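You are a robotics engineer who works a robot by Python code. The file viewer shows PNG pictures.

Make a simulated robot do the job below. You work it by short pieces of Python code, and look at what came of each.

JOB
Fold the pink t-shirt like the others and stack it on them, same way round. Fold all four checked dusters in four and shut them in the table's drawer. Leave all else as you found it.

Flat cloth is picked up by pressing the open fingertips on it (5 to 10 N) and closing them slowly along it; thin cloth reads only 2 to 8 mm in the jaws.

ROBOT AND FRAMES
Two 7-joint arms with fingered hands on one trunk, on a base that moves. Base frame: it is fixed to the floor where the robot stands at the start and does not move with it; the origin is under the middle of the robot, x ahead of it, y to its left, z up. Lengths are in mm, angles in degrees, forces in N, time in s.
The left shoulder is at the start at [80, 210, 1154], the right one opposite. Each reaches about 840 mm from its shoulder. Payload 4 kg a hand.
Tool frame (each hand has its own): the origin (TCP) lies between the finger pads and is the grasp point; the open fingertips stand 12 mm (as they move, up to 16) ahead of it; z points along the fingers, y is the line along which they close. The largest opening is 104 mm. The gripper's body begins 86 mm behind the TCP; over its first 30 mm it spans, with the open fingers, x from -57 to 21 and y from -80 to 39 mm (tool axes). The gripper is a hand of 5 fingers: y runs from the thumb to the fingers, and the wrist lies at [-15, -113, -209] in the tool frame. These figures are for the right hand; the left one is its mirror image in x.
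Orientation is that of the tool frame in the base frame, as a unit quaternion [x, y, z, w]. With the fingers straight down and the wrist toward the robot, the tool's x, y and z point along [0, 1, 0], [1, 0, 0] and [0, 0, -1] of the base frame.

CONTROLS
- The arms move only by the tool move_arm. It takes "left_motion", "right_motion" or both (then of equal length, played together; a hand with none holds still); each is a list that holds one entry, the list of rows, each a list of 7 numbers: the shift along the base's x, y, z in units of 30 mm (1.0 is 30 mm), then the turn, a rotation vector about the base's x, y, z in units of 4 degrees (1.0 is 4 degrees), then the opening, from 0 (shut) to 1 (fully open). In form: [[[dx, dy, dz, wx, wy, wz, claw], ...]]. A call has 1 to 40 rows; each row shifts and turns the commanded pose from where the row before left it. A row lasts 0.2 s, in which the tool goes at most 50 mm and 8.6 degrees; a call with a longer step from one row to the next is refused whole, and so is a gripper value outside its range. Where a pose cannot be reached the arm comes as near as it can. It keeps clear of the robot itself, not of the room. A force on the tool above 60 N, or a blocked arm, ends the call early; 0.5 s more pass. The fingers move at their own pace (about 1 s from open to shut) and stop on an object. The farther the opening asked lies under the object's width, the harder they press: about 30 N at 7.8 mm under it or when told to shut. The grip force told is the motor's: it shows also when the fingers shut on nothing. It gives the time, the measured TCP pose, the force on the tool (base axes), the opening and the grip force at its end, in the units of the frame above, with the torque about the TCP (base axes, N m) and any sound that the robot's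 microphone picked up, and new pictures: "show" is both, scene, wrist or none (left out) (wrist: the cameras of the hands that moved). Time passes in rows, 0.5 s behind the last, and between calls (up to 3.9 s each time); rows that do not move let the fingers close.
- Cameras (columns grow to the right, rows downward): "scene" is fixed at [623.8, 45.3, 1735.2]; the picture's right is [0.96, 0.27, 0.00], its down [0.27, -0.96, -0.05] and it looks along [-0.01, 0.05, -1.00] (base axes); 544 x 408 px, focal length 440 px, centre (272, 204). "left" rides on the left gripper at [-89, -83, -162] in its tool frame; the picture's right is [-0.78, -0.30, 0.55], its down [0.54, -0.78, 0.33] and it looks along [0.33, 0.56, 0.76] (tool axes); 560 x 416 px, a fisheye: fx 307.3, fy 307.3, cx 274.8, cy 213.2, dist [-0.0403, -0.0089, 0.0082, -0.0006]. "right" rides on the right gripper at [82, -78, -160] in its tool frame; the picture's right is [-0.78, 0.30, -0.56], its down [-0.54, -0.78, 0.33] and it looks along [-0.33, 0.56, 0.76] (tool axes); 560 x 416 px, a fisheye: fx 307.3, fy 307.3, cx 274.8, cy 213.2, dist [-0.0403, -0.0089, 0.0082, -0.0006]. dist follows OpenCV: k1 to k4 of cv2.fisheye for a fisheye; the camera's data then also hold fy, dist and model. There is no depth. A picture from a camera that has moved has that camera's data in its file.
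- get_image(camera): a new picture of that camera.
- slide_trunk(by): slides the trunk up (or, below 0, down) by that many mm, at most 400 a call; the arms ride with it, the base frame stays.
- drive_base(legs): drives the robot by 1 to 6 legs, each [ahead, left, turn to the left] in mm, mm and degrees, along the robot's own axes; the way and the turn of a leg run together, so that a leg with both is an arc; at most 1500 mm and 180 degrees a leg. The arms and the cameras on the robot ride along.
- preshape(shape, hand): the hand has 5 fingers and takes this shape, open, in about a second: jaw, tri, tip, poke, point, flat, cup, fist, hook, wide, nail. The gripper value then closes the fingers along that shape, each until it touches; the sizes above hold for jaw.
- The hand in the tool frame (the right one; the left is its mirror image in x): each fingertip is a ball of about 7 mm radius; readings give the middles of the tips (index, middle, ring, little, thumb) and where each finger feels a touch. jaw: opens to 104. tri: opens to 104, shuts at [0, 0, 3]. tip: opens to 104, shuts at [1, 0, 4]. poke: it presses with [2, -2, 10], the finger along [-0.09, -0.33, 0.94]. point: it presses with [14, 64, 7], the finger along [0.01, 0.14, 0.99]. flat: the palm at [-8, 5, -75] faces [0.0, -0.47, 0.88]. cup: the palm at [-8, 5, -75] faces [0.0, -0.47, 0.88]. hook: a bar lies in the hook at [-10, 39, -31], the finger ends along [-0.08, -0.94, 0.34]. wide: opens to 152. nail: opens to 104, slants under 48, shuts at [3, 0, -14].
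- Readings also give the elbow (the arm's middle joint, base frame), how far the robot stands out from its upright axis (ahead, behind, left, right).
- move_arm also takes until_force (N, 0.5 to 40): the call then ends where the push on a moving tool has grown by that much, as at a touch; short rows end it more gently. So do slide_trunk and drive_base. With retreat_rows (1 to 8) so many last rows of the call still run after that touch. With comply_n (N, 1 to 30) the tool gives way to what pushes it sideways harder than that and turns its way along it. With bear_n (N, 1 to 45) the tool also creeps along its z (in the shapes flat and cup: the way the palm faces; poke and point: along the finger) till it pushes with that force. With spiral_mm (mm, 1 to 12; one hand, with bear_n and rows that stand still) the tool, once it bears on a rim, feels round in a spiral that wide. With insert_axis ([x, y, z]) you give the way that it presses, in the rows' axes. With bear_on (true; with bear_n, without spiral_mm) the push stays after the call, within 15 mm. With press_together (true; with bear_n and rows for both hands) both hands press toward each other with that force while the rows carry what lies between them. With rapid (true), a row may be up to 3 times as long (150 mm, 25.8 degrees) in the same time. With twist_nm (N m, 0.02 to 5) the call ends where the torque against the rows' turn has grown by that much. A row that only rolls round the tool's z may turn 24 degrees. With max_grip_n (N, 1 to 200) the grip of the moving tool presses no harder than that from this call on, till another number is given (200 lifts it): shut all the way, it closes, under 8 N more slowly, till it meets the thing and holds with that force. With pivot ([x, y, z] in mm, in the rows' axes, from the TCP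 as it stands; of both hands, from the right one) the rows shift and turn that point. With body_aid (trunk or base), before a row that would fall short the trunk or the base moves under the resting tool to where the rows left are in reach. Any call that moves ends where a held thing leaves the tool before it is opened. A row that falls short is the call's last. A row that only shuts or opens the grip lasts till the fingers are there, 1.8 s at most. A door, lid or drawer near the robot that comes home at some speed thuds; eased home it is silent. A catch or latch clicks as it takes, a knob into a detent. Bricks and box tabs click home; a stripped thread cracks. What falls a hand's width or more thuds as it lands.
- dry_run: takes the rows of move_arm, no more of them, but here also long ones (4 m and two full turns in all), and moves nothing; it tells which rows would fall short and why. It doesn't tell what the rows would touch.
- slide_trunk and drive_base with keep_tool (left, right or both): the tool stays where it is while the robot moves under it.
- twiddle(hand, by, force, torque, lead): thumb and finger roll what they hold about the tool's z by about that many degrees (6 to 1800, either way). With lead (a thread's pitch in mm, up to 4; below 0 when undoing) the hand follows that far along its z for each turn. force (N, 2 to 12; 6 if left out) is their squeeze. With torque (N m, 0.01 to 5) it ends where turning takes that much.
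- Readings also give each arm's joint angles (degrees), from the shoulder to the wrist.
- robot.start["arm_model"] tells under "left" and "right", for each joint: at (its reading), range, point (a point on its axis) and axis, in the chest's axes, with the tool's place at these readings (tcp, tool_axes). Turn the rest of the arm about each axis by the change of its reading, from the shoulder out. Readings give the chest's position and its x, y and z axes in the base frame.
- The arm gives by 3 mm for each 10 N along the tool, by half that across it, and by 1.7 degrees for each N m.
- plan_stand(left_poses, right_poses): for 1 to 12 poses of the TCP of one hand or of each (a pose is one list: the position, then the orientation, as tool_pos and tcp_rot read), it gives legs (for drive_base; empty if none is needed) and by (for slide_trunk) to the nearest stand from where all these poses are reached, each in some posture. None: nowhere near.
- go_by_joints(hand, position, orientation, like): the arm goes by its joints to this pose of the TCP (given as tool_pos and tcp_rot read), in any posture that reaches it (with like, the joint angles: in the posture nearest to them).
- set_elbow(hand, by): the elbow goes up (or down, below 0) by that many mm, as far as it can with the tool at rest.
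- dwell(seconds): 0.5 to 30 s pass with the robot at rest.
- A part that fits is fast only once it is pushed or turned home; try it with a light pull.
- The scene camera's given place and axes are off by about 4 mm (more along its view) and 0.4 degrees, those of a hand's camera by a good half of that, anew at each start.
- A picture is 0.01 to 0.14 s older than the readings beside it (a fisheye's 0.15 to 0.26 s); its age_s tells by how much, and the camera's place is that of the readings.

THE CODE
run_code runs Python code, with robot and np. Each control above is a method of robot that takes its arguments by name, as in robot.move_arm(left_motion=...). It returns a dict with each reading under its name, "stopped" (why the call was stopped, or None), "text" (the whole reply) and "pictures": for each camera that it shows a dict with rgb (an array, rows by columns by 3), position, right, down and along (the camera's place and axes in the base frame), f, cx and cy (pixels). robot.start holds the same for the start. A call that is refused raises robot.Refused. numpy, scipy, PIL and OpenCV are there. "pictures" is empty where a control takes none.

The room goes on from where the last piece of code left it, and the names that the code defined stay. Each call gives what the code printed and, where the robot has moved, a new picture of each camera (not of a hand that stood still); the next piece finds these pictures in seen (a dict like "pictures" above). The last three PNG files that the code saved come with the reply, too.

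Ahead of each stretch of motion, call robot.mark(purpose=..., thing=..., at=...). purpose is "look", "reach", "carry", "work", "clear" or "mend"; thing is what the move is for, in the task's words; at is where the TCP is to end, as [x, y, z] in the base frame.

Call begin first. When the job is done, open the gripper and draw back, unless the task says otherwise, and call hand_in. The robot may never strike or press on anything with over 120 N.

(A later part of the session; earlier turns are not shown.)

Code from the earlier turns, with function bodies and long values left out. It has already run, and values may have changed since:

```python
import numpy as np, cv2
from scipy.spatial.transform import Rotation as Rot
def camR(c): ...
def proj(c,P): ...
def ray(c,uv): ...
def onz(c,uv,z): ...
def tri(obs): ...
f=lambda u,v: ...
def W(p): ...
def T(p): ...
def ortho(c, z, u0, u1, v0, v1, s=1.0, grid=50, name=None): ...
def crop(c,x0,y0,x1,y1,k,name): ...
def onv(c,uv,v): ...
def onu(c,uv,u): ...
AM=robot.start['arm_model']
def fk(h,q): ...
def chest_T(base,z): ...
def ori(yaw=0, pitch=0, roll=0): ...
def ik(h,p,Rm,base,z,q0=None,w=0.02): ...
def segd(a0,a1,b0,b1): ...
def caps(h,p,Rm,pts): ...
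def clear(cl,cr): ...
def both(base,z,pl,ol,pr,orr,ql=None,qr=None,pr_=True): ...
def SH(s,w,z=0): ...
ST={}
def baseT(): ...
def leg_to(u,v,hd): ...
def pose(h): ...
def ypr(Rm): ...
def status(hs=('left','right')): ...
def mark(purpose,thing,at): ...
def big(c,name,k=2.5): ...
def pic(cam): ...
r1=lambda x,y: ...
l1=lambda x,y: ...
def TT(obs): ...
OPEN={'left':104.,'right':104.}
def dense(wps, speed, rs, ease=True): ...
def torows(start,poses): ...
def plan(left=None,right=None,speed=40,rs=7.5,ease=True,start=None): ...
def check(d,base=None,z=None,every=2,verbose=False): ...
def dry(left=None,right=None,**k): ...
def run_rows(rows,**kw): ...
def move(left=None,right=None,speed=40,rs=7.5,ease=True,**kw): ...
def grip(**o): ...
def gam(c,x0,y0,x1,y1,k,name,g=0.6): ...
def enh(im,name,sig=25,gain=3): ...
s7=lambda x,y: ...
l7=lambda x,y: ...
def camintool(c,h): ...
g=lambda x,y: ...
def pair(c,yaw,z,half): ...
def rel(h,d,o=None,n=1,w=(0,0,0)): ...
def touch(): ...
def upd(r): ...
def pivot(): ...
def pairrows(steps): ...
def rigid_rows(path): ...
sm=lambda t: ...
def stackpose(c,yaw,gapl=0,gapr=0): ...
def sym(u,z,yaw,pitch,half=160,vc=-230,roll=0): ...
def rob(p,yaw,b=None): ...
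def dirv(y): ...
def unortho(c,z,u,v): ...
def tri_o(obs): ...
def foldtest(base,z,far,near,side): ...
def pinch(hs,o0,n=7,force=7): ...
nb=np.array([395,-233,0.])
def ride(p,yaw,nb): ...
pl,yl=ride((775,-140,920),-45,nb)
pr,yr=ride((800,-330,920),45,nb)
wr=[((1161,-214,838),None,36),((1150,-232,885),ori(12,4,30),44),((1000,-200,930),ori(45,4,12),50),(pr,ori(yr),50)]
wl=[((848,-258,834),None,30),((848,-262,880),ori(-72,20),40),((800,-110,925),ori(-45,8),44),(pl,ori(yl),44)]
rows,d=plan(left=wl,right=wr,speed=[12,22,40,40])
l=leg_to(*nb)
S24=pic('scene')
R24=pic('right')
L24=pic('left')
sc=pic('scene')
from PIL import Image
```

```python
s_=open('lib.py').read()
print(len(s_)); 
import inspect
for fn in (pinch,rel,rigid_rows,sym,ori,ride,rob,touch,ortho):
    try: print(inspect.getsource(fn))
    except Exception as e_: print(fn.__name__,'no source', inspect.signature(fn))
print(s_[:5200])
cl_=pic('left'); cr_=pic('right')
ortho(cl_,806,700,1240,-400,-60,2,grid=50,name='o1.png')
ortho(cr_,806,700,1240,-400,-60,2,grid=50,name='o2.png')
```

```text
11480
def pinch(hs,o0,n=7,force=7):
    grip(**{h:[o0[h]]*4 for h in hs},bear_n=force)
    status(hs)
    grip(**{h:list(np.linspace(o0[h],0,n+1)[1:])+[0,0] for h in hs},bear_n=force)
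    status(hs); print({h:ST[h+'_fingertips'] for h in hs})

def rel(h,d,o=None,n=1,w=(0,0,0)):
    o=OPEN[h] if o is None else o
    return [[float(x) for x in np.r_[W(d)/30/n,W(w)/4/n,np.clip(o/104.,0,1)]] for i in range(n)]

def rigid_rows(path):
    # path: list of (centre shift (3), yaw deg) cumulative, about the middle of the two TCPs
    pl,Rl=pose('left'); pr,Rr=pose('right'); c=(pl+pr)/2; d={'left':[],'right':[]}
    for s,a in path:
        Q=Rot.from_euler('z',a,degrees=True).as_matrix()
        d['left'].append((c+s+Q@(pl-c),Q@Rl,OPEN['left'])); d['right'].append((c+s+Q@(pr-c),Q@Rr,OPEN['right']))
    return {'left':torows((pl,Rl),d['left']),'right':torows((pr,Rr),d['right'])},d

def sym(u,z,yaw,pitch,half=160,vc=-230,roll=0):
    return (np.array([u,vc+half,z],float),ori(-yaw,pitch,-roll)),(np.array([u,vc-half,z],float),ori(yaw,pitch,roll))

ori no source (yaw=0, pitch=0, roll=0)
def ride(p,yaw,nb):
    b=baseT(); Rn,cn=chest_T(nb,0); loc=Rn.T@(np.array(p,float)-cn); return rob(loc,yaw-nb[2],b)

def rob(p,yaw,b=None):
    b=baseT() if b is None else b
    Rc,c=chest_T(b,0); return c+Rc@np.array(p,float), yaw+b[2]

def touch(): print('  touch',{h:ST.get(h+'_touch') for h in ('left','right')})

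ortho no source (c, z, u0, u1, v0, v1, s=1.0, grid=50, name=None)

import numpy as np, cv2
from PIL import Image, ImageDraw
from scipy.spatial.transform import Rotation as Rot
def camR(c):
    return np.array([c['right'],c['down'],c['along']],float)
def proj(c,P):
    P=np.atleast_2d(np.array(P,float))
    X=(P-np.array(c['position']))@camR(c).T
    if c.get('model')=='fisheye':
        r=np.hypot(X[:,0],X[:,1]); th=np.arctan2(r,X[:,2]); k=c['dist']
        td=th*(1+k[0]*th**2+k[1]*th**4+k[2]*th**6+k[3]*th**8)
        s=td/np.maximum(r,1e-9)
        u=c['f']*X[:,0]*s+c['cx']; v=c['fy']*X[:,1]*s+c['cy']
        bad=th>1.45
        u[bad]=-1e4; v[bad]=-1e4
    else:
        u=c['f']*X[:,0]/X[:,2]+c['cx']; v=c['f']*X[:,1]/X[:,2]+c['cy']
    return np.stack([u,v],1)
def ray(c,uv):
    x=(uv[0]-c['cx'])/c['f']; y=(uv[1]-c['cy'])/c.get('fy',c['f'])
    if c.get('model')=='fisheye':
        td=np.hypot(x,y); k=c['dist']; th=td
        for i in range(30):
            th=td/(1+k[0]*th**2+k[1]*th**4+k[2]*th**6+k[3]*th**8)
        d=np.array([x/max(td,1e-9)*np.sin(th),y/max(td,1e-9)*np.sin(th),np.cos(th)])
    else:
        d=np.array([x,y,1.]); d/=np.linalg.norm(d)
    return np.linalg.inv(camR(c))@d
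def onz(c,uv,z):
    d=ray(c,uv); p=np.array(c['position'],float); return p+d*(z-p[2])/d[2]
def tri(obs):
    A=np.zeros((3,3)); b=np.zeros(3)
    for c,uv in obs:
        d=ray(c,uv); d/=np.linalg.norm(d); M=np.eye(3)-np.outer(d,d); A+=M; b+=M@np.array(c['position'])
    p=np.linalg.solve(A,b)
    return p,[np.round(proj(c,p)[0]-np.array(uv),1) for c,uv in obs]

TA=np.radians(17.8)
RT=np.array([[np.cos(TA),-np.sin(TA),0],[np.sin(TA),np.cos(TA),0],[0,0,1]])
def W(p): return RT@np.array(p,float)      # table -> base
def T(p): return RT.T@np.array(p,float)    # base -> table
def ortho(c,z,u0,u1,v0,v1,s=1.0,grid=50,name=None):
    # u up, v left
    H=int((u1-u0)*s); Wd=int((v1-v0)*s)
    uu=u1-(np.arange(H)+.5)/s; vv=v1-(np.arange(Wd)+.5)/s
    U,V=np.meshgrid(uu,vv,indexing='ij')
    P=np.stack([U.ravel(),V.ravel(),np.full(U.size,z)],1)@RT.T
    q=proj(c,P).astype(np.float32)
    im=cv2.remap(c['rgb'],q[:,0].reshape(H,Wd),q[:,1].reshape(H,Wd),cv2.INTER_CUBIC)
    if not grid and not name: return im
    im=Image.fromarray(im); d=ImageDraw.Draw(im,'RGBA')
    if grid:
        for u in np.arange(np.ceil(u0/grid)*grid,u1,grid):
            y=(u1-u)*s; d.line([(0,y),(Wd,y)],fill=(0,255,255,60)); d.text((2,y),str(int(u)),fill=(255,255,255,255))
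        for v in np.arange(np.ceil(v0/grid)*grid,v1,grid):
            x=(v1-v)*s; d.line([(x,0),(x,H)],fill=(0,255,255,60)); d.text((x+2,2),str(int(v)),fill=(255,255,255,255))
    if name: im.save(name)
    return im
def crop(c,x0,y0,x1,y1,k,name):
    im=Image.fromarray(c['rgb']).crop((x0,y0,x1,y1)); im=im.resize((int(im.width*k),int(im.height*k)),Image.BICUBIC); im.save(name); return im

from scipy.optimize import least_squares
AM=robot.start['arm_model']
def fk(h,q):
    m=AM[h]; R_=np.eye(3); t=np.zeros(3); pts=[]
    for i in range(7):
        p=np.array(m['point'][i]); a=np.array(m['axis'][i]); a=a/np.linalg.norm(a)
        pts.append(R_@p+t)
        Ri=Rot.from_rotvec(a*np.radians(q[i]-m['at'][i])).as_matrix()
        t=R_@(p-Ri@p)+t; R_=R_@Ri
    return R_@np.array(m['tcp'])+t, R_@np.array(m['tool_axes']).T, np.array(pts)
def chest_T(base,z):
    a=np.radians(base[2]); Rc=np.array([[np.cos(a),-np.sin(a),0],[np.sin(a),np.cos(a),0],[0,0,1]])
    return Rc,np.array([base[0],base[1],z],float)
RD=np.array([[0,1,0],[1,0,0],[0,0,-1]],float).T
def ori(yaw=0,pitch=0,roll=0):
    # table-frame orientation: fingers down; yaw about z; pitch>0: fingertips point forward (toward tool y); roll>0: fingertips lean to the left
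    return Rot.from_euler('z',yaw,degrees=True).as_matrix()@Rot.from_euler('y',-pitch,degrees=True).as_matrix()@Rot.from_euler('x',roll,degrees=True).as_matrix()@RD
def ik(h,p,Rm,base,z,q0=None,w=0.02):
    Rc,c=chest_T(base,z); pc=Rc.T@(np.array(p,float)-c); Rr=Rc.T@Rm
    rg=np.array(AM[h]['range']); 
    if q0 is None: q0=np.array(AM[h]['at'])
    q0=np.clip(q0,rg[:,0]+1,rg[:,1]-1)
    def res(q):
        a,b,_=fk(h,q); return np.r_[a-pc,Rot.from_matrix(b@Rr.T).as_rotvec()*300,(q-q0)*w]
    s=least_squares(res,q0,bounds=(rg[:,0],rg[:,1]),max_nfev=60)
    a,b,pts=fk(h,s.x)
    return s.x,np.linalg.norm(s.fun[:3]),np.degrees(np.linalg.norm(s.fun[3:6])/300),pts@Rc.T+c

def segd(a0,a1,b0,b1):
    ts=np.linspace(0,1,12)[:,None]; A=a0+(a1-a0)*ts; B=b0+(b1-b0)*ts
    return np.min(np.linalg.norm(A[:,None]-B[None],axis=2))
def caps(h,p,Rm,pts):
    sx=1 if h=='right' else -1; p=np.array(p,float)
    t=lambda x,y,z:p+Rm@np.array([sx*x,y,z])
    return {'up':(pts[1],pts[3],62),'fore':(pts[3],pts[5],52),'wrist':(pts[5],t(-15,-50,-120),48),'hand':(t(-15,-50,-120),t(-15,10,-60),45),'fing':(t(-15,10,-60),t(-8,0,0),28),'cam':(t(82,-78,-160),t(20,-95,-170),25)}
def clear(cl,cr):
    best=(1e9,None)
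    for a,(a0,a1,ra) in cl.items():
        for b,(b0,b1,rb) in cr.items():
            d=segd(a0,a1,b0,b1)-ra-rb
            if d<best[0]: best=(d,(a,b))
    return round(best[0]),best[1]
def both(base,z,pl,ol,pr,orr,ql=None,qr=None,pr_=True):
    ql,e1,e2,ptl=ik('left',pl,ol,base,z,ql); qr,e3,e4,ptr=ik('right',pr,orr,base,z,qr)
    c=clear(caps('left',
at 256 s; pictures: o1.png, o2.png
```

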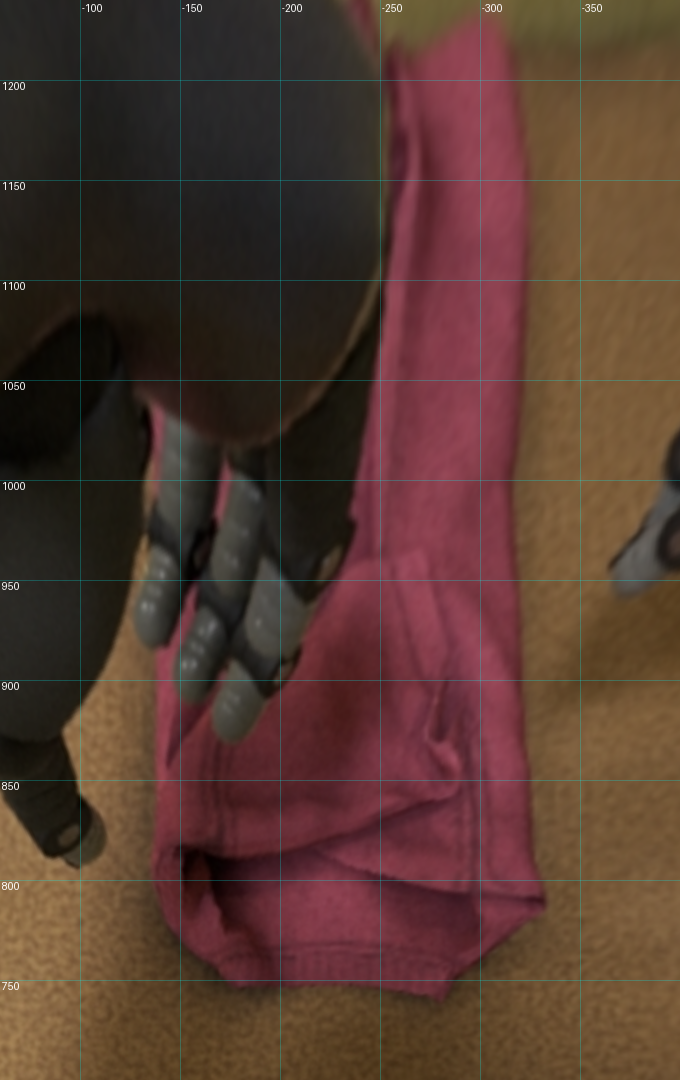

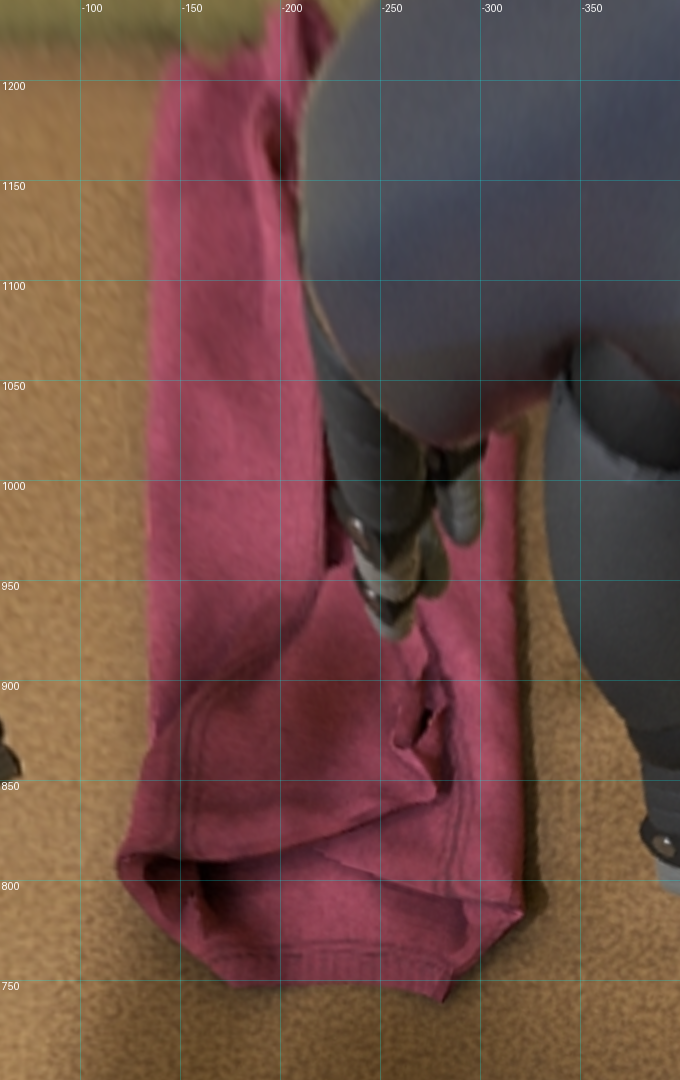

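```python
def handpts(h,p,Rm,op=30):
    sx=1 if h=='right' else -1; o=op/2+7
    pts=[(6,o,4,7),(-11,o,4,7),(-28,o,0,7),(-43,o,-15,7),(0,-o,3,7),(6,o+20,-40,10),(-11,o+22,-40,10),(-28,o+20,-42,10),(-47,o+14,-52,10),(-47,30,-90,11),(10,30,-90,11),(-47,-70,-110,11),(10,-70,-110,11)]
    return [(np.array(p)+Rm@np.array([sx*x,y,z]),r_) for x,y,z,r_ in pts]
for base,z in (((470,-232,0),1225),((440,-232,0),1225),((470,-232,0),1150)):
  print(base,z)
  for yaw,pitch,lam in ((30,0,0),(30,10,0),(45,0,10),(45,5,15),(60,0,15),(60,0,25),(75,0,25),(90,0,25)):
    (pl,ol),(pr,orr)=sym(1168,812,yaw,pitch,70,-232,-lam)
    um=max(q[0]+r_ for q,r_ in handpts('left',pl,ol))
    print(yaw,pitch,lam,'umax',round(um),end=' ')
    both(base,z,pl,ol,pr,orr,np.array(ST['left_joint angles'],float),np.array(ST['right_joint angles'],float))
print(AM['left']['range'])
print(TT([(cl_,proj(cl_,W([1232,-305,806]))[0]),(cr_,proj(cr_,W([1200,-300,806]))[0])]))
crop(cl_,120,100,260,220,6,'o1.png'); crop(cr_,300,90,440,210,6,'o2.png')
```

```text
(470, -232, 0) 1225
30 0 0 umax 1233  L [ -3  56 -19  28  31 -48 -25] 0 R [ -4  55 -15  28  28 -48 -26] 0 clear (26, ('cam', 'cam')) elb z 1041 1040
30 10 0 umax 1224  L [  1  47 -18  39  35 -41 -30] 0 R [ -1  46 -13  39  32 -42 -31] 0 clear (53, ('cam', 'cam')) elb z 1007 1005
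45 0 10 umax 1230  L [ -2  55 -21  30  33 -48 -42] 0 R [ -4  54 -17  30  30 -48 -44] 0 clear (42, ('hand', 'hand')) elb z 1037 1035
45 5 15 umax 1222  L [  0  48 -24  40  31 -43 -41] 0 R [ -2  48 -19  40  28 -43 -42] 0 clear (42, ('hand', 'hand')) elb z 1012 1009
60 0 15 umax 1224  L [ -2  55 -19  28  41 -50 -65] 0 R [ -3  55 -15  28  38 -50 -66] 0 clear (32, ('hand', 'hand')) elb z 1039 1038
60 0 25 umax 1214  L [  0  48 -26  40  34 -44 -59] 0 R [ -1  48 -21  40  31 -44 -61] 0 clear (21, ('hand', 'hand')) elb z 1013 1010
75 0 25 umax 1212  L [  0  52 -19  32  47 -50 -87] 0 R [ -1  52 -15  32  44 -51 -88] 0 clear (25, ('hand', 'hand')) elb z 1026 1024
90 0 25 umax 1208  L [  -1   60  -10   16   52  -57 -112] 0 R [  -2   60   -6   16   48  -58 -113] 0 clear (30, ('hand', 'hand')) elb z 1060 1060
(440, -232, 0) 1225
30 0 0 umax 1233  L [ -7  69 -15   2  37 -38 -36] 1 R [ -7  69 -12   2  33 -38 -36] 1 clear (26, ('cam', 'cam')) elb z 1100 1100
30 10 0 umax 1224  L [ -2  55 -15  24  39 -37 -37] 0 R [ -3  55 -10  23  36 -37 -38] 0 clear (53, ('cam', 'cam')) elb z 1040 1039
45 0 10 umax 1230  L [ -7  67 -16   7  38 -40 -53] 0 R [ -7  67 -12   6  34 -40 -53] 0 clear (42, ('hand', 'hand')) elb z 1089 1089
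45 5 15 umax 1222  L [ -4  56 -20  24  35 -38 -48] 0 R [ -5  56 -16  24  32 -38 -49] 0 clear (42, ('hand', 'hand')) elb z 1044 1043
60 0 15 umax 1224  L [ -6  69 -10   2  43 -41 -78] 1 R [ -6  69  -6   2  39 -41 -78] 1 clear (32, ('hand', 'hand')) elb z 1098 1098
60 0 25 umax 1214  L [ -4  56 -22  25  38 -39 -67] 0 R [ -5  56 -17  24  35 -39 -68] 0 clear (21, ('hand', 'hand')) elb z 1044 1043
75 0 25 umax 1212  L [ -4  63 -10  12  48 -45 -98] 0 R [ -4  63  -7  11  45 -45 -98] 0 clear (25, ('hand', 'hand')) elb z 1071 1070
90 0 25 umax 1208  L [  -3   68   -3    2   50  -52 -119] 12 R [  -3   68    0    2   46  -52 -119] 13 clear (30, ('hand', 'hand')) elb z 1095 1095
(470, -232, 0) 1150
30 0 0 umax 1233  L [ -1  57 -19  40  28 -60 -19] 0 R [ -2  57 -15  40  25 -61 -21] 0 clear (26, ('cam', 'cam')) elb z 973 971
30 10 0 umax 1224  L [  2  49 -18  51  30 -53 -22] 0 R [  0  48 -13  50  28 -54 -24] 0 clear (53, ('cam', 'cam')) elb z 939 937
45 0 10 umax 1230  L [  0  57 -22  42  30 -60 -36] 0 R [ -2  56 -17  42  27 -60 -38] 0 clear (42, ('hand', 'hand')) elb z 970 968
45 5 15 umax 1222  L [  2  50 -24  50  28 -55 -35] 0 R [ -1  50 -19  50  25 -56 -37] 0 clear (42, ('hand', 'hand')) elb z 946 943
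60 0 15 umax 1224  L [  1  57 -21  40  38 -61 -57] 0 R [ -1  57 -16  40  35 -62 -58] 0 clear (32, ('hand', 'hand')) elb z 972 970
60 0 25 umax 1214  L [  2  51 -26  51  31 -56 -53] 0 R [  0  50 -21  51  28 -56 -55] 0 clear (21, ('hand', 'hand')) elb z 948 945
75 0 25 umax 1212  L [  3  54 -21  44  43 -60 -77] 0 R [  1  53 -17  44  40 -61 -78] 0 clear (25, ('hand', 'hand')) elb z 958 956
90 0 25 umax 1208  L [  2  60 -15  32  50 -67 -99] 0 R [   0   59  -11   32   47  -68 -100] 0 clear (30, ('hand', 'hand')) elb z 982 981
[[-107.0, 107.0], [-66.0, 124.0], [-147.0, 147.0], [2.0, 147.0], [-164.0, 164.0], [-115.0, 115.0], [-172.0, 172.0]]
(array([1203.1, -298.9,  812.1]), [array([3.2, 0.8]), array([ 3. , -1.9])])
at 256 s; pictures: o1.png, o2.png
```

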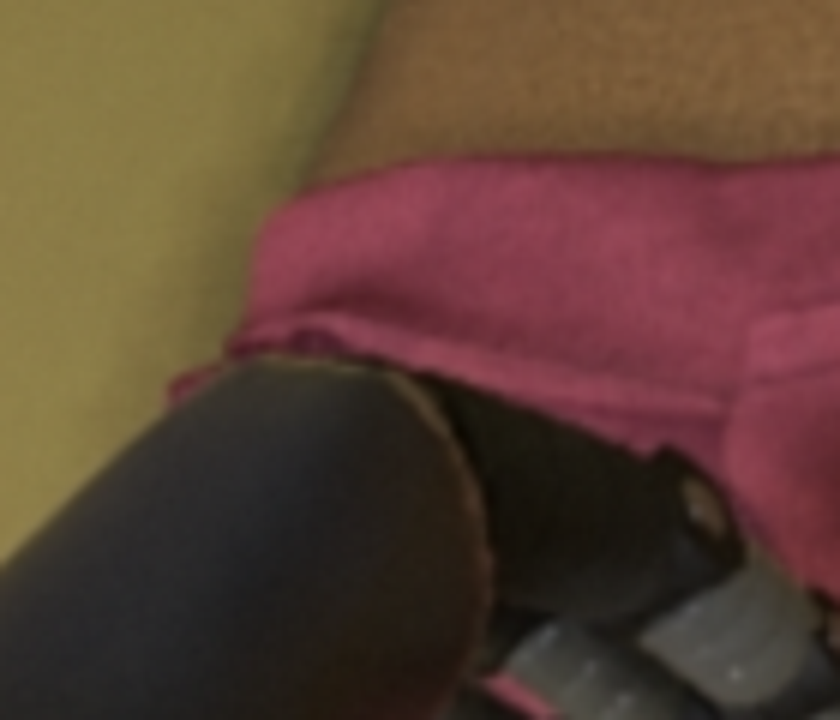

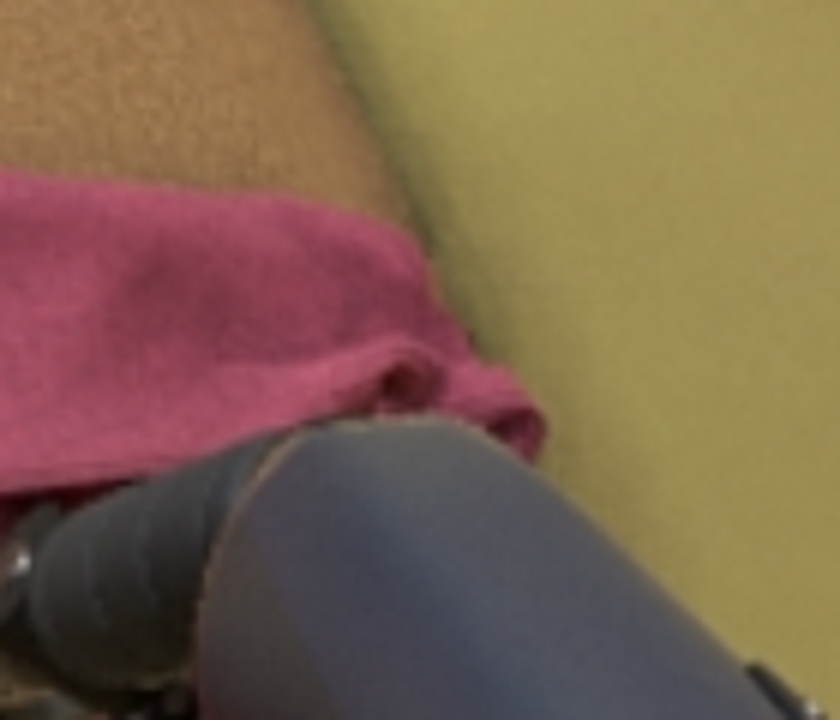

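```python
for base in ((455,-232,0),(465,-232,0)):
  ql=np.array(ST['left_joint angles'],float); qr=np.array(ST['right_joint angles'],float)
  print(base)
  for u,z,yaw,pitch,lam in ((860,920,45,0,0),(1150,900,50,3,15),(1168,812,50,3,15),(1080,910,50,0,10),(980,1010,50,0,5),(880,910,50,0,0),(785,830,50,0,-5),(770,812,50,0,0),(770,812,60,0,0)):
    (pl,ol),(pr,orr)=sym(u,z,yaw,pitch,68,-232,-lam)
    print(u,z,end=' ')
    ql,qr=both(base,1225,pl,ol,pr,orr,ql,qr)
```

```text
(455, -232, 0)
860 920  L [ 15  13 -29 117  24 -94 -21] 0 R [  9  12 -22 117  23 -94 -22] 0 clear (53, ('hand', 'hand')) elb z 929 928
1150 900  L [  2  53 -24  49  32 -59 -41] 0 R [  0  52 -19  49  29 -60 -43] 0 clear (34, ('hand', 'hand')) elb z 1031 1028
1168 812  L [ -2  55 -22  28  38 -42 -52] 0 R [ -4  54 -17  28  34 -43 -53] 0 clear (34, ('hand', 'hand')) elb z 1038 1036
1080 910  L [  5  45 -24  68  30 -73 -35] 0 R [  2  44 -19  68  27 -74 -36] 0 clear (36, ('hand', 'hand')) elb z 1001 998
980 1010  L [  7  44 -22  95  33 -99 -22] 0 R [   3   43  -17   95   30 -100  -24] 0 clear (43, ('hand', 'hand')) elb z 996 993
880 910  L [ 11  16 -23 111  27 -93 -28] 0 R [  6  15 -17 111  26 -93 -29] 0 clear (50, ('hand', 'hand')) elb z 932 931
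785 830  L [ 12 -11 -18 117  25 -82 -41] 0 R [  7 -11 -14 117  25 -81 -40] 0 clear (57, ('hand', 'hand')) elb z 935 934
770 812  L [ 10 -19 -19 118  20 -73 -45] 0 R [  5 -18 -15 118  20 -73 -43] 0 clear (50, ('hand', 'hand')) elb z 947 946
770 812  L [ 10 -15 -16 116  26 -80 -54] 0 R [  5 -14 -13 116  26 -79 -53] 0 clear (44, ('hand', 'hand')) elb z 940 939
(465, -232, 0)
860 920  L [ 16  11 -30 119  23 -94 -21] 0 R [  9  10 -23 119  22 -95 -22] 0 clear (53, ('hand', 'hand')) elb z 928 927
1150 900  L [  3  51 -25  53  31 -60 -40] 0 R [  0  50 -19  53  28 -61 -41] 0 clear (34, ('hand', 'hand')) elb z 1024 1020
1168 812  L [ -1  52 -23  33  36 -44 -50] 0 R [ -3  52 -18  33  33 -45 -51] 0 clear (34, ('hand', 'hand')) elb z 1027 1024
1080 910  L [  6  43 -25  71  29 -74 -34] 0 R [  2  43 -19  71  26 -75 -36] 0 clear (36, ('hand', 'hand')) elb z 995 992
980 1010  L [  8  43 -23  97  33 -99 -21] 0 R [   4   42  -17   97   30 -101  -23] 0 clear (43, ('hand', 'hand')) elb z 993 989
880 910  L [ 12  14 -24 113  27 -93 -28] 0 R [  6  13 -18 113  26 -94 -29] 0 clear (50, ('hand', 'hand')) elb z 930 929
785 830  L [ 12 -14 -18 118  25 -82 -42] 0 R [  7 -13 -14 118  25 -81 -41] 0 clear (57, ('hand', 'hand')) elb z 938 937
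770 812  L [ 10 -21 -18 120  19 -73 -46] 0 R [  5 -21 -15 120  20 -72 -44] 0 clear (50, ('hand', 'hand')) elb z 952 951
770 812  L [  9 -17 -16 117  25 -79 -55] 0 R [  4 -17 -12 117  26 -79 -53] 0 clear (44, ('hand', 'hand')) elb z 944 943
at 256 s; pictures: none, as the robot has not moved
```

```python
mark('reach','hem of the pink t-shirt',[1168,-165,812])
upd(robot.drive_base(legs=[leg_to(457,-233,0)])); status()
(pl,ol),(pr,orr)=sym(1145,880,55,2,70,-233,-15)
rows,d=plan(left=[(pl,ol,32)],right=[(pr,orr,32)],speed=45); check(d)
run_rows(rows); status()
cl_=pic('left'); cr_=pic('right')
ortho(cl_,812,1050,1260,-380,-90,3,grid=25,name='o1.png')
ortho(cr_,812,1050,1260,-380,-90,3,grid=25,name='o2.png')
```

```text
t 257.8 stopped None base [ 459.2 -232.3    0.1] chest z 1224.8
  left [ 842.2 -137.   920.3] ypr [-45.1   0.    0.3] w 42.6 g 0.0 F [-0.5 -2.3 -0.7] q [ 20   7 -28 124  24 -97 -27] elb [553.5  -6.5 925. ]
  right [ 866.8 -328.5  919.9] ypr [45.1 -0.1 -0.2] w 98.1 g 0.1 F [-1.5 -0.6 -0.5] q [ 13  11 -20 118  25 -97 -28] elb [ 576.2 -456.   927. ]
rows 8 clear (36, ('hand', 'hand'), 7) {'left': {'err': 0, 'elbz': 928, 'umax': 1194, 'vmin': -215, 'wristtop': 1186, 'q': [3, 52, -25, 48, 36, -59, -48]}, 'right': {'err': 0, 'elbz': 930, 'umax': 1194, 'vmin': -529, 'wristtop': 1186, 'q': [1, 51, -19, 49, 33, -60, -50]}}
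  >> left joints allow a turn about the tool's z of: [40.0, -120.0] | right joints allow a turn about the tool's z of: [120.0, -40.0]
t 259.8 stopped None base [ 459.  -232.4    0.1] chest z 1224.8
  left [1145.1 -163.7  880. ] ypr [-54.8   2.   14.5] w 29.5 g 0.2 F [-0.7 -2.4 -1.1] q [  4  51 -26  52  35 -60 -46] elb [ 761.2    2.4 1021. ]
  right [1144.3 -303.   879.8] ypr [ 54.9   2.  -14.6] w 32.8 g 0.1 F [ 0.2  0.2 -0.9] q [  2  50 -20  52  32 -61 -49] elb [ 757.1 -455.2 1017. ]
at 260 s; pictures: scene, right, left, o1.png, o2.png
```

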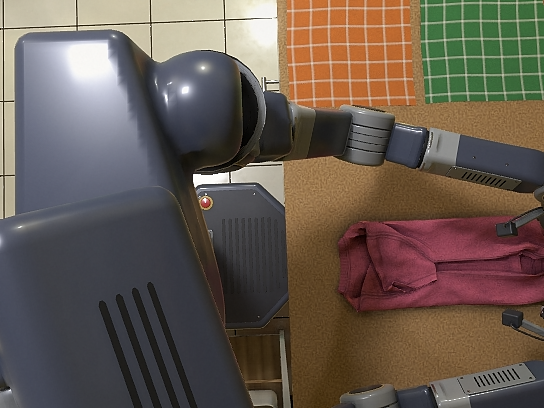

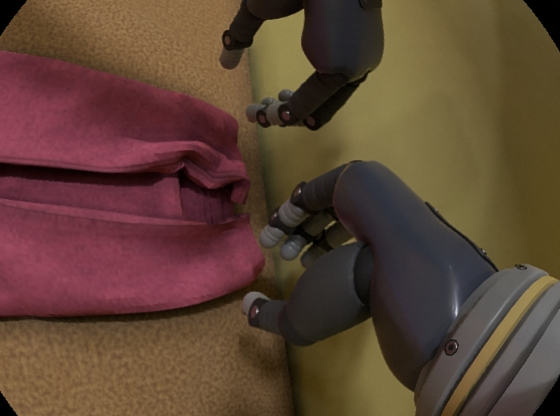

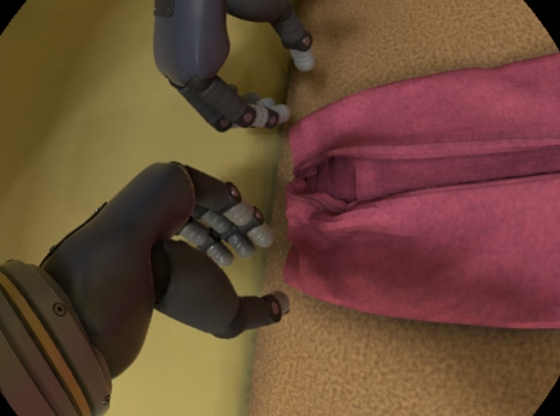

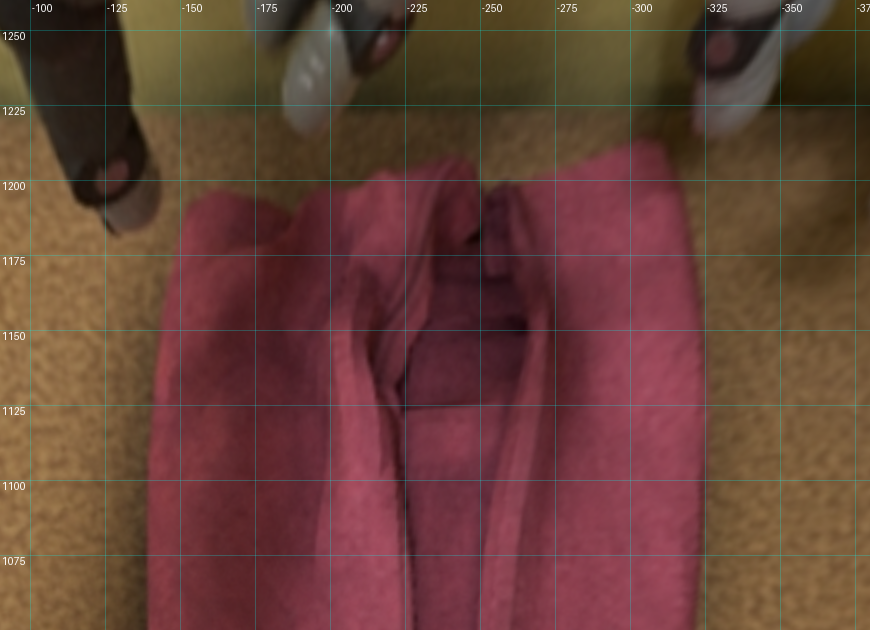

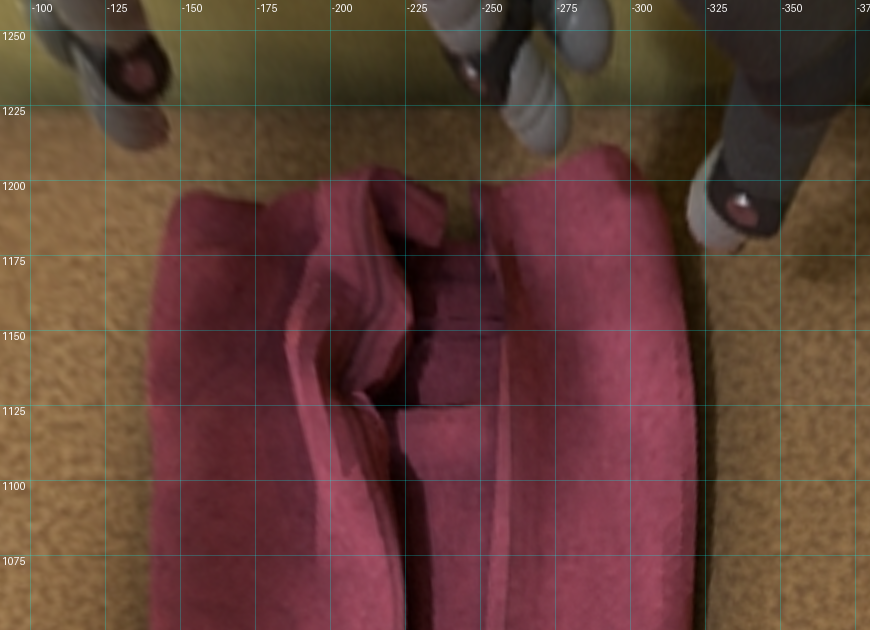

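```python
ol=ori(-55,2,13); orr=ori(55,2,-13)
rows,d=plan(left=[([1164,-168,850],ol,32),([1166,-169,820],ol,32)],right=[([1165,-297,850],orr,32),([1167,-296,820],orr,32)],speed=[30,18]); check(d)
run_rows(rows); status()
pinch(('left','right'),{'left':32,'right':32},force=7)
```

```text
rows 4 clear (25, ('hand', 'hand'), 3) {'left': {'err': 0, 'elbz': 1037, 'umax': 1216, 'vmin': -220, 'wristtop': 1129, 'q': [-2, 57, -22, 26, 43, -47, -59]}, 'right': {'err': 0, 'elbz': 1033, 'umax': 1217, 'vmin': -510, 'wristtop': 1129, 'q': [-3, 57, -17, 26, 39, -48, -60]}}
  >> left joints allow a turn about the tool's z of: [20.0, -100.0] | right joints allow a turn about the tool's z of: [100.0, -20.0]
t 261.3 stopped None base [ 459.  -232.4    0.1] chest z 1224.9
  left [1166.9 -168.2  819.4] ypr [-55.2   2.   13.3] w 29.7 g 0.1 F [-0.5 -2.2  1.5] q [ -1  55 -23  32  42 -48 -56] elb [ 775.3  -15.8 1036. ]
  right [1167.8 -295.7  820.3] ypr [ 54.9   2.1 -13.5] w 32.9 g 0.2 F [-1.4 -0.6  1.3] q [ -2  54 -18  32  38 -49 -58] elb [ 773.  -438.3 1034. ]
  >> left joints allow a turn about the tool's z of: [10.0, -100.0] | right joints allow a turn about the tool's z of: [100.0, -10.0]
t 262.4 stopped None base [ 459.  -232.4    0.1] chest z 1224.9
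  left [1167.  -168.   816.2] ypr [-55.3   2.2  13.4] w 31.4 g 0.0 F [-0.7 -2.3  3.9] q [ -1  55 -23  30  42 -47 -58] elb [ 775.9  -17.  1037. ]
  right [1169.1 -296.   817. ] ypr [ 54.8   2.4 -13.3] w 33.5 g 0.1 F [-1.1  0.1  4.3] q [ -2  55 -17  30  38 -48 -59] elb [ 774.3 -437.6 1037. ]
  >> left joints allow a turn about the tool's z of: [10.0, -100.0] | right joints allow a turn about the tool's z of: [100.0, -10.0]
t 265.5 stopped None base [ 459.  -232.4    0.1] chest z 1224.9
  left [1168.  -168.7  814.4] ypr [-55.2   2.4  13.4] w 7.0 g 29.8 F [-1.9 -2.7  5.7] q [ -1  55 -23  29  43 -47 -58] elb [ 777.5  -18.6 1039. ]
  right [1170.4 -295.3  817.2] ypr [ 54.8   2.7 -13.5] w 5.6 g 29.9 F [-1.8  1.   8.3] q [ -3  55 -17  29  39 -47 -60] elb [ 775.8 -436.  1038. ]
{'left': [[-1.8, 16.0, 3.4], [11.9, 6.0, 1.8], [27.8, 6.8, -0.8], [43.2, 9.6, -12.2], [0.0, 4.2, -3.2]], 'right': [[9.1, 9.1, 2.9], [-11.0, 11.1, 4.1], [-27.4, 6.4, -0.4], [-42.5, 8.5, -11.9], [-1.1, -1.6, -1.2]]}
at 266 s; pictures: scene, right, left
```

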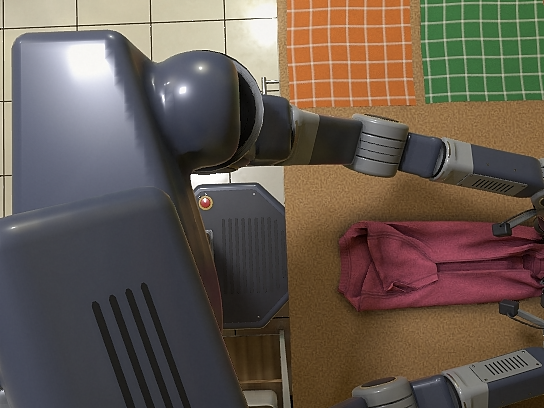

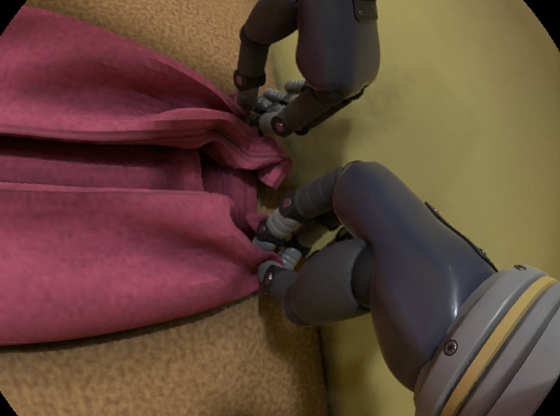

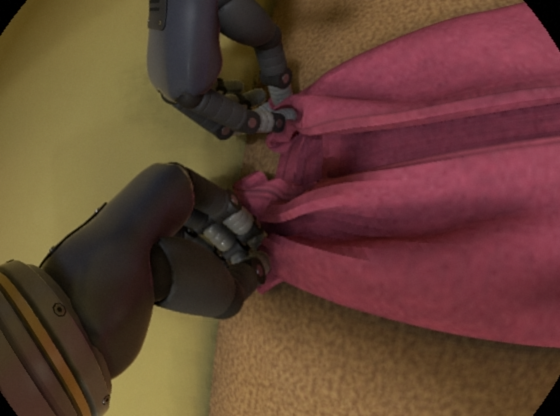

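```python
mark('work','fold the pink t-shirt in half',[785,-165,835])
wl=[];wr=[]
for u,z,yaw,lam,half in ((1150,850,55,12,64),(1075,920,54,9,66),(985,985,52,5,68)):
    (pl,ol),(pr,orr)=sym(u,z,yaw,1,half,-232,-lam); wl.append((pl,ol,0)); wr.append((pr,orr,0))
rows,d=plan(left=wl,right=wr,speed=[18,28,28]); check(d)
run_rows(rows); status()
```

```text
rows 11 clear (25, ('hand', 'hand'), 0) {'left': {'err': 0, 'elbz': 985, 'umax': 1216, 'vmin': -219, 'wristtop': 1253, 'q': [10, 40, -24, 94, 34, -94, -25]}, 'right': {'err': 0, 'elbz': 981, 'umax': 1217, 'vmin': -527, 'wristtop': 1253, 'q': [6, 39, -18, 94, 31, -96, -28]}}
  >> left joints allow a turn about the tool's z of: [160.0, -220.0] | right joints allow a turn about the tool's z of: [220.0, -160.0]
t 268.4 stopped None base [ 459.  -232.4    0.1] chest z 1224.8
  left [ 984.7 -162.4  980.5] ypr [-52.    0.4   5. ] w 3.6 g 30.2 F [-0.6 -2.4 -1.3] q [ 10  39 -24  96  34 -95 -25] elb [713.   15.8 981. ]
  right [ 984.2 -301.6  978.9] ypr [52.4  0.3 -5. ] w 3.4 g 29.7 F [-0.7 -1.9 -1.2] q [  6  38 -18  96  31 -96 -28] elb [ 708.8 -464.9  977. ]
at 268 s; pictures: scene, right, left
```

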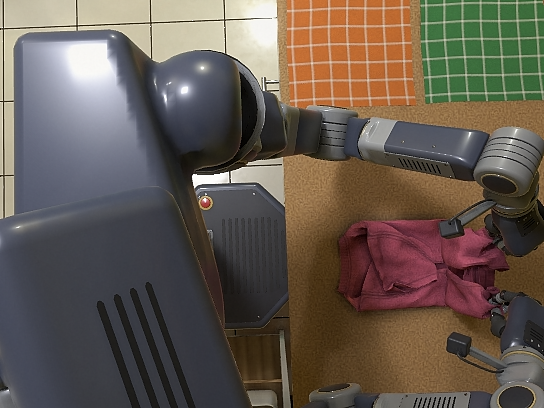

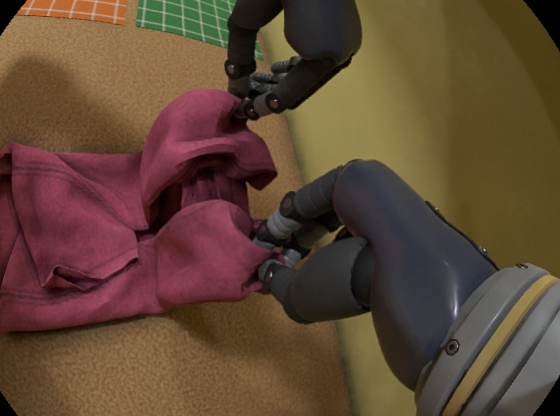

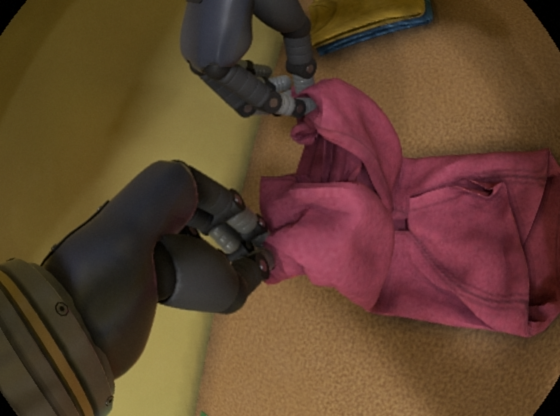

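```python
cl_=pic('left'); cr_=pic('right'); sc=pic('scene')
crop(cl_,230,50,470,340,3.5,'o1.png'); crop(cr_,90,60,330,330,3.5,'o2.png'); crop(sc,410,195,544,335,6,'o3.png')
```

```text
at 268 s; pictures: o1.png, o2.png, o3.png
```

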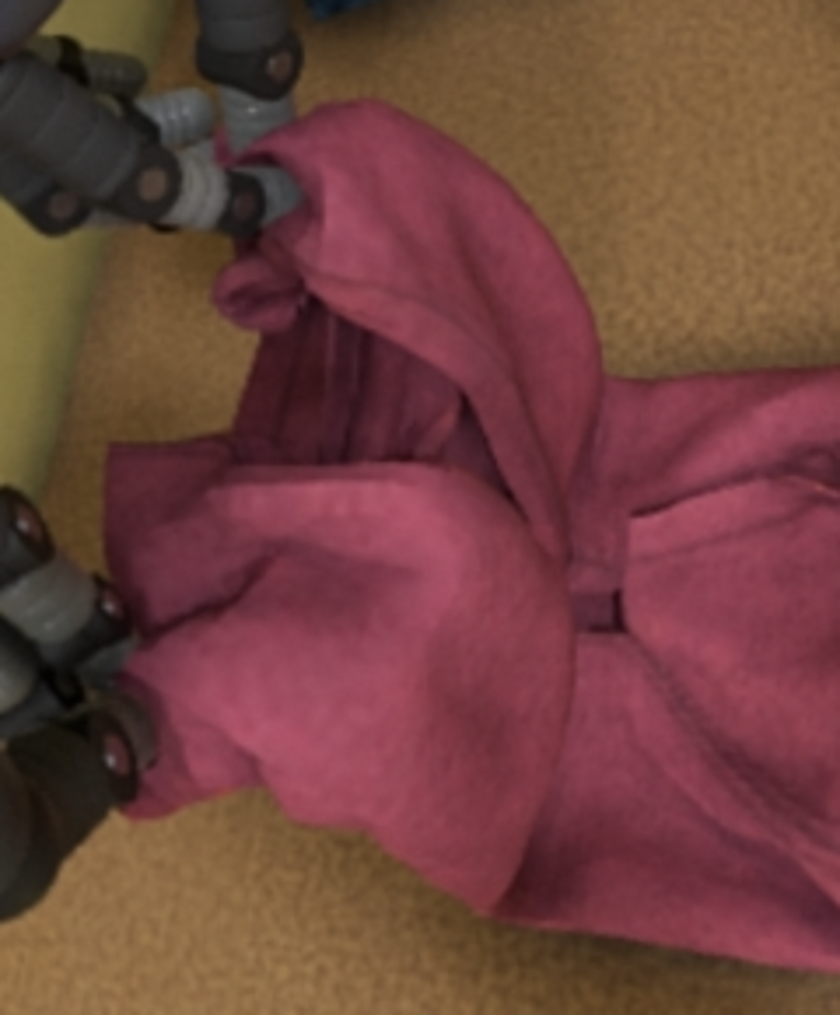

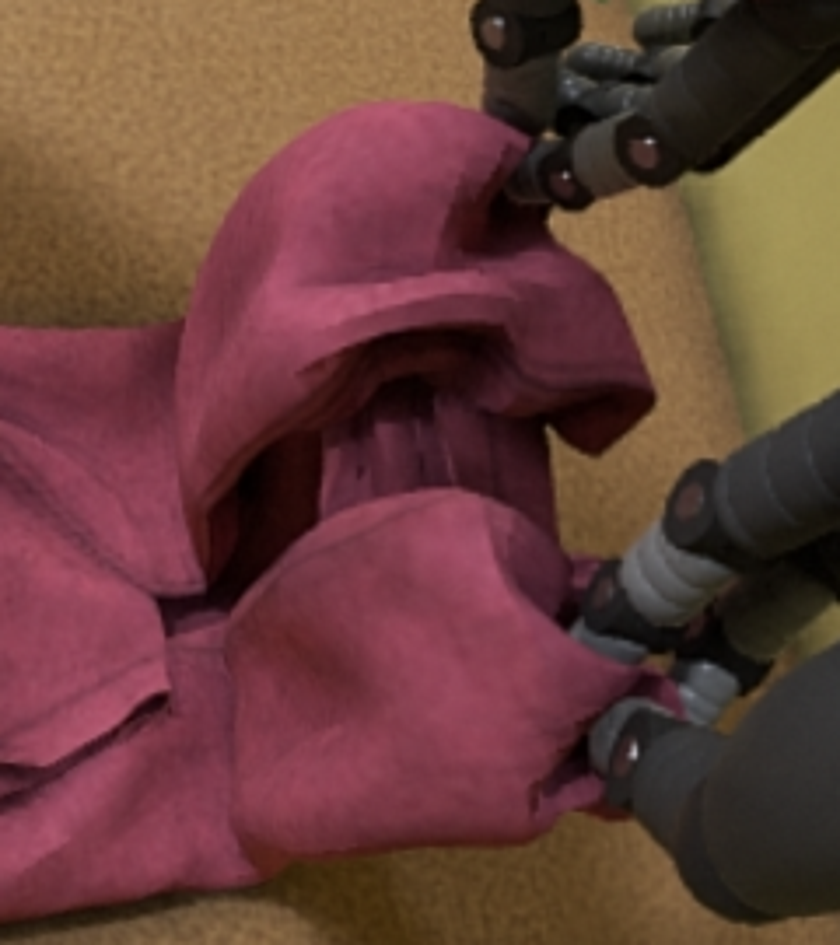

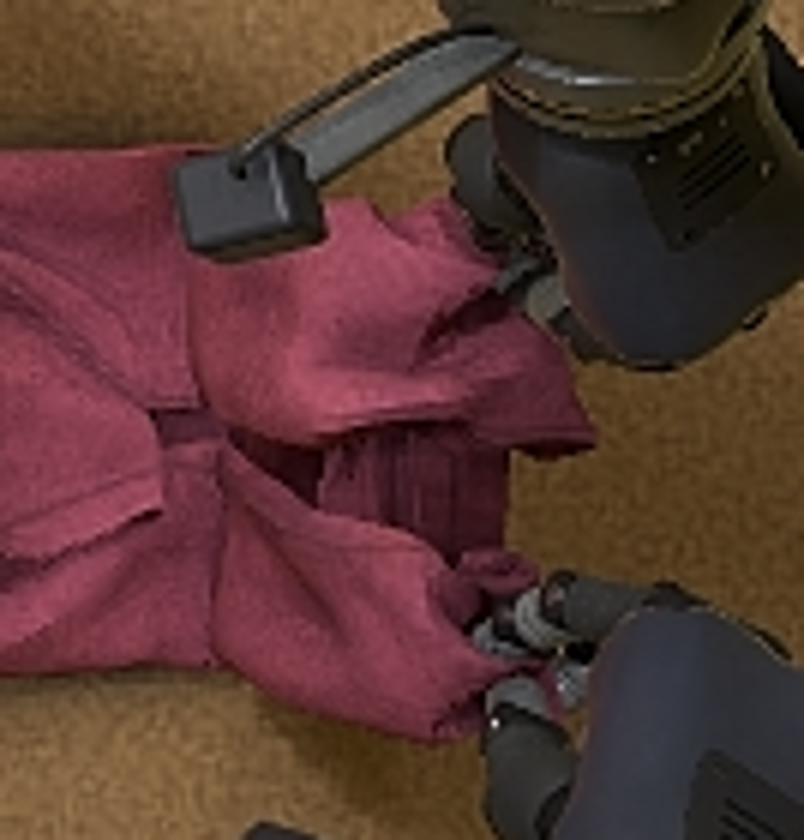

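```python
print(TT([(cl_,(230+245/3.5,50+390/3.5)),(cr_,(90+552/3.5,60+490/3.5)),(sc,(410+508/6,195+500/6))]))
print(TT([(cl_,(230+335/3.5,50+420/3.5)),(cr_,(90+432/3.5,60+455/3.5)),(sc,(410+398/6,195+480/6))]))
print('left flap corner',TT([(cl_,(230+108/3.5,50+445/3.5)),(cr_,(90+600/3.5,60+455/3.5)),(sc,(410+560/6,195+458/6))]))
print('flap inner',TT([(cl_,(230+440/3.5,50+465/3.5)),(cr_,(90+300/3.5,60+372/3.5)),(sc,(410+320/6,195+445/6))]))
```

```text
(array([ 993.3, -248.5,  957.7]), [array([-2.1, -1.9]), array([0.1, 2.4]), array([-1.1, -1.6])])
(array([ 965. , -240.7,  957.8]), [array([ 1.6, -3.5]), array([-0.9,  1.9]), array([ 0.9, -2.1])])
left flap corner (array([1013.5, -236.4,  960.5]), [array([12. , -3.4]), array([ 6.5, -3.6]), array([ 2.1, -1.8])])
flap inner (array([ 936.9, -227.9,  965.1]), [array([ 0.2, -4.9]), array([1.3, 2.4]), array([-0.7, -2.6])])
at 268 s; pictures: none, as the robot has not moved
```

```python
def Ry(a): return Rot.from_euler('y',-a,degrees=True).as_matrix()
for base in ((459,-232,0),(390,-232,0)):
  ql=np.array(ST['left_joint angles'],float); qr=np.array(ST['right_joint angles'],float)
  print(base)
  for u,z,yaw,pt in ((930,950,55,15),(870,900,58,28),(820,860,60,36),(790,840,60,42),(760,845,60,42)):
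    (pl,ol),(pr,orr)=sym(u,z,yaw,0,70,-232,0); ol=Ry(pt)@ol; orr=Ry(pt)@orr
    print(u,z,end=' ')
    ql,qr=both(base,1225,pl,ol,pr,orr,ql,qr)
    print('   wrist',pl+ol@np.array([15,-113,-209]),'cam',pl+ol@np.array([-89,-83,-162]))
```

```text
(459, -232, 0)
930 950  L [ 14  19 -25 112  29 -85 -37] 0 R [  9  18 -19 112  28 -86 -38] 0 clear (51, ('hand', 'hand')) elb z 936 935
   wrist [ 825.2  -60.8 1138.3] cam [ 771.7 -145.1 1075.3]
870 900  L [ 13 -12 -20 122  26 -63 -63] 0 R [  8 -11 -16 122  26 -63 -61] 0 clear (49, ('hand', 'hand')) elb z 935 934
   wrist [ 730.2  -58.2 1062.4] cam [ 688.5 -138.8  987. ]
820 860  L [  5 -32 -11 122  38 -42 -87] 0 R [  0 -31  -9 122  37 -40 -83] 0 clear (48, ('hand', 'hand')) elb z 980 978
   wrist [ 662.   -56.6 1003.5] cam [ 628.8 -134.6  921.4]
790 840  L [  -9  -41   -5  118   56  -23 -105] 0 R [-15 -40  -3 118  51 -19 -97] 0 clear (48, ('hand', 'hand')) elb z 1011 1009
   wrist [617.8 -56.6 966.2] cam [ 593.5 -134.6  881. ]
760 845  L [ -14  -48   -5  121   60  -17 -108] 0 R [-19 -47  -4 121  53 -13 -99] 0 clear (48, ('hand', 'hand')) elb z 1037 1035
   wrist [587.8 -56.6 971.2] cam [ 563.5 -134.6  886. ]
(390, -232, 0)
930 950  L [ 13  30 -25  96  33 -80 -38] 0 R [  8  29 -19  96  31 -81 -40] 0 clear (51, ('hand', 'hand')) elb z 957 955
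   wrist [ 825.2  -60.8 1138.3] cam [ 771.7 -145.1 1075.3]
870 900  L [ 15   4 -24 110  28 -63 -58] 0 R [ 10   4 -18 110  28 -63 -58] 0 clear (49, ('hand', 'hand')) elb z 925 925
   wrist [ 730.2  -58.2 1062.4] cam [ 688.5 -138.8  987. ]
820 860  L [ 13 -16 -18 113  35 -48 -81] 0 R [  8 -16 -14 113  35 -47 -79] 0 clear (48, ('hand', 'hand')) elb z 942 941
   wrist [ 662.   -56.6 1003.5] cam [ 628.8 -134.6  921.4]
790 840  L [   8  -26  -12  112   49  -36 -100] 0 R [  2 -26  -9 112  47 -34 -97] 0 clear (48, ('hand', 'hand')) elb z 965 964
   wrist [617.8 -56.6 966.2] cam [ 593.5 -134.6  881. ]
760 845  L [   6  -33  -11  116   51  -34 -104] 0 R [   0  -33   -9  116   50  -31 -100] 0 clear (48, ('hand', 'hand')) elb z 984 983
   wrist [587.8 -56.6 971.2] cam [ 563.5 -134.6  886. ]
at 268 s; pictures: none, as the robot has not moved
```

```python
wl=[];wr=[]
for u,z,yaw,pt in ((930,945,55,14),(870,900,57,26),(815,862,58,35)):
    (pl,ol),(pr,orr)=sym(u,z,yaw,0,71,-232,0); wl.append((pl,Ry(pt)@ol,0)); wr.append((pr,Ry(pt)@orr,0))
rows,d=plan(left=wl,right=wr,speed=25); check(d)
r=robot.dry_run(left_motion=[rows['left']],right_motion=[rows['right']]); print(r['text'][:400])
if 'short' not in r['text'] or 'no row' in r['text'].lower():
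    run_rows(rows); status()
    sc=pic('scene'); ortho(sc,815,660,1100,-420,-40,2,grid=50,name='o1.png')
```

```text
rows 10 clear (47, ('hand', 'hand'), 0) {'left': {'err': 0, 'elbz': 925, 'umax': 1030, 'vmin': -208, 'wristtop': 1240, 'q': [7, -33, -13, 123, 37, -42, -86]}, 'right': {'err': 0, 'elbz': 924, 'umax': 1030, 'vmin': -528, 'wristtop': 1239, 'q': [2, -33, -10, 123, 36, -40, -82]}}
every row is in reach
left fingertips at the last pose, as now bent (base frame): [[837.0, 81.0, 861.0], [832.0, 101.0, 868.0], [843.0, 112.0, 878.0], [845.0, 119.0, 895.0], [827.0, 91.0, 865.0]]
right fingertips at the last pose, as now bent (base frame): [[864.0, -28.0, 857.0], [881.0, -33.0, 867.0], [892.0, -44.0, 876.0], [898.0, -48.0, 894.0], [869.0, -40.0, 863.0]]
  >> left joints allow a turn about the tool's z of: [100.0, -20.0] | right joints allow a turn about the tool's z of: [30.0, -100.0]
t 270.9 stopped None base [ 459.  -232.4    0.1] chest z 1224.8
  left [ 814.4 -161.4  862.9] ypr [-63.   17.7  30.6] w 3.6 g 29.7 F [-0.  -2.3 -1.5] q [ 14 -36 -16 124  39 -44 -91] elb [355.5 -60.6 992. ]
  right [ 814.7 -303.4  862.6] ypr [ 62.8  17.7 -30.4] w 3.4 g 30.3 F [-2.1 -0.5 -0.7] q [  8 -34 -13 124  38 -42 -87] elb [ 355.7 -419.8  989. ]
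at 271 s; pictures: scene, right, left, o1.png
```

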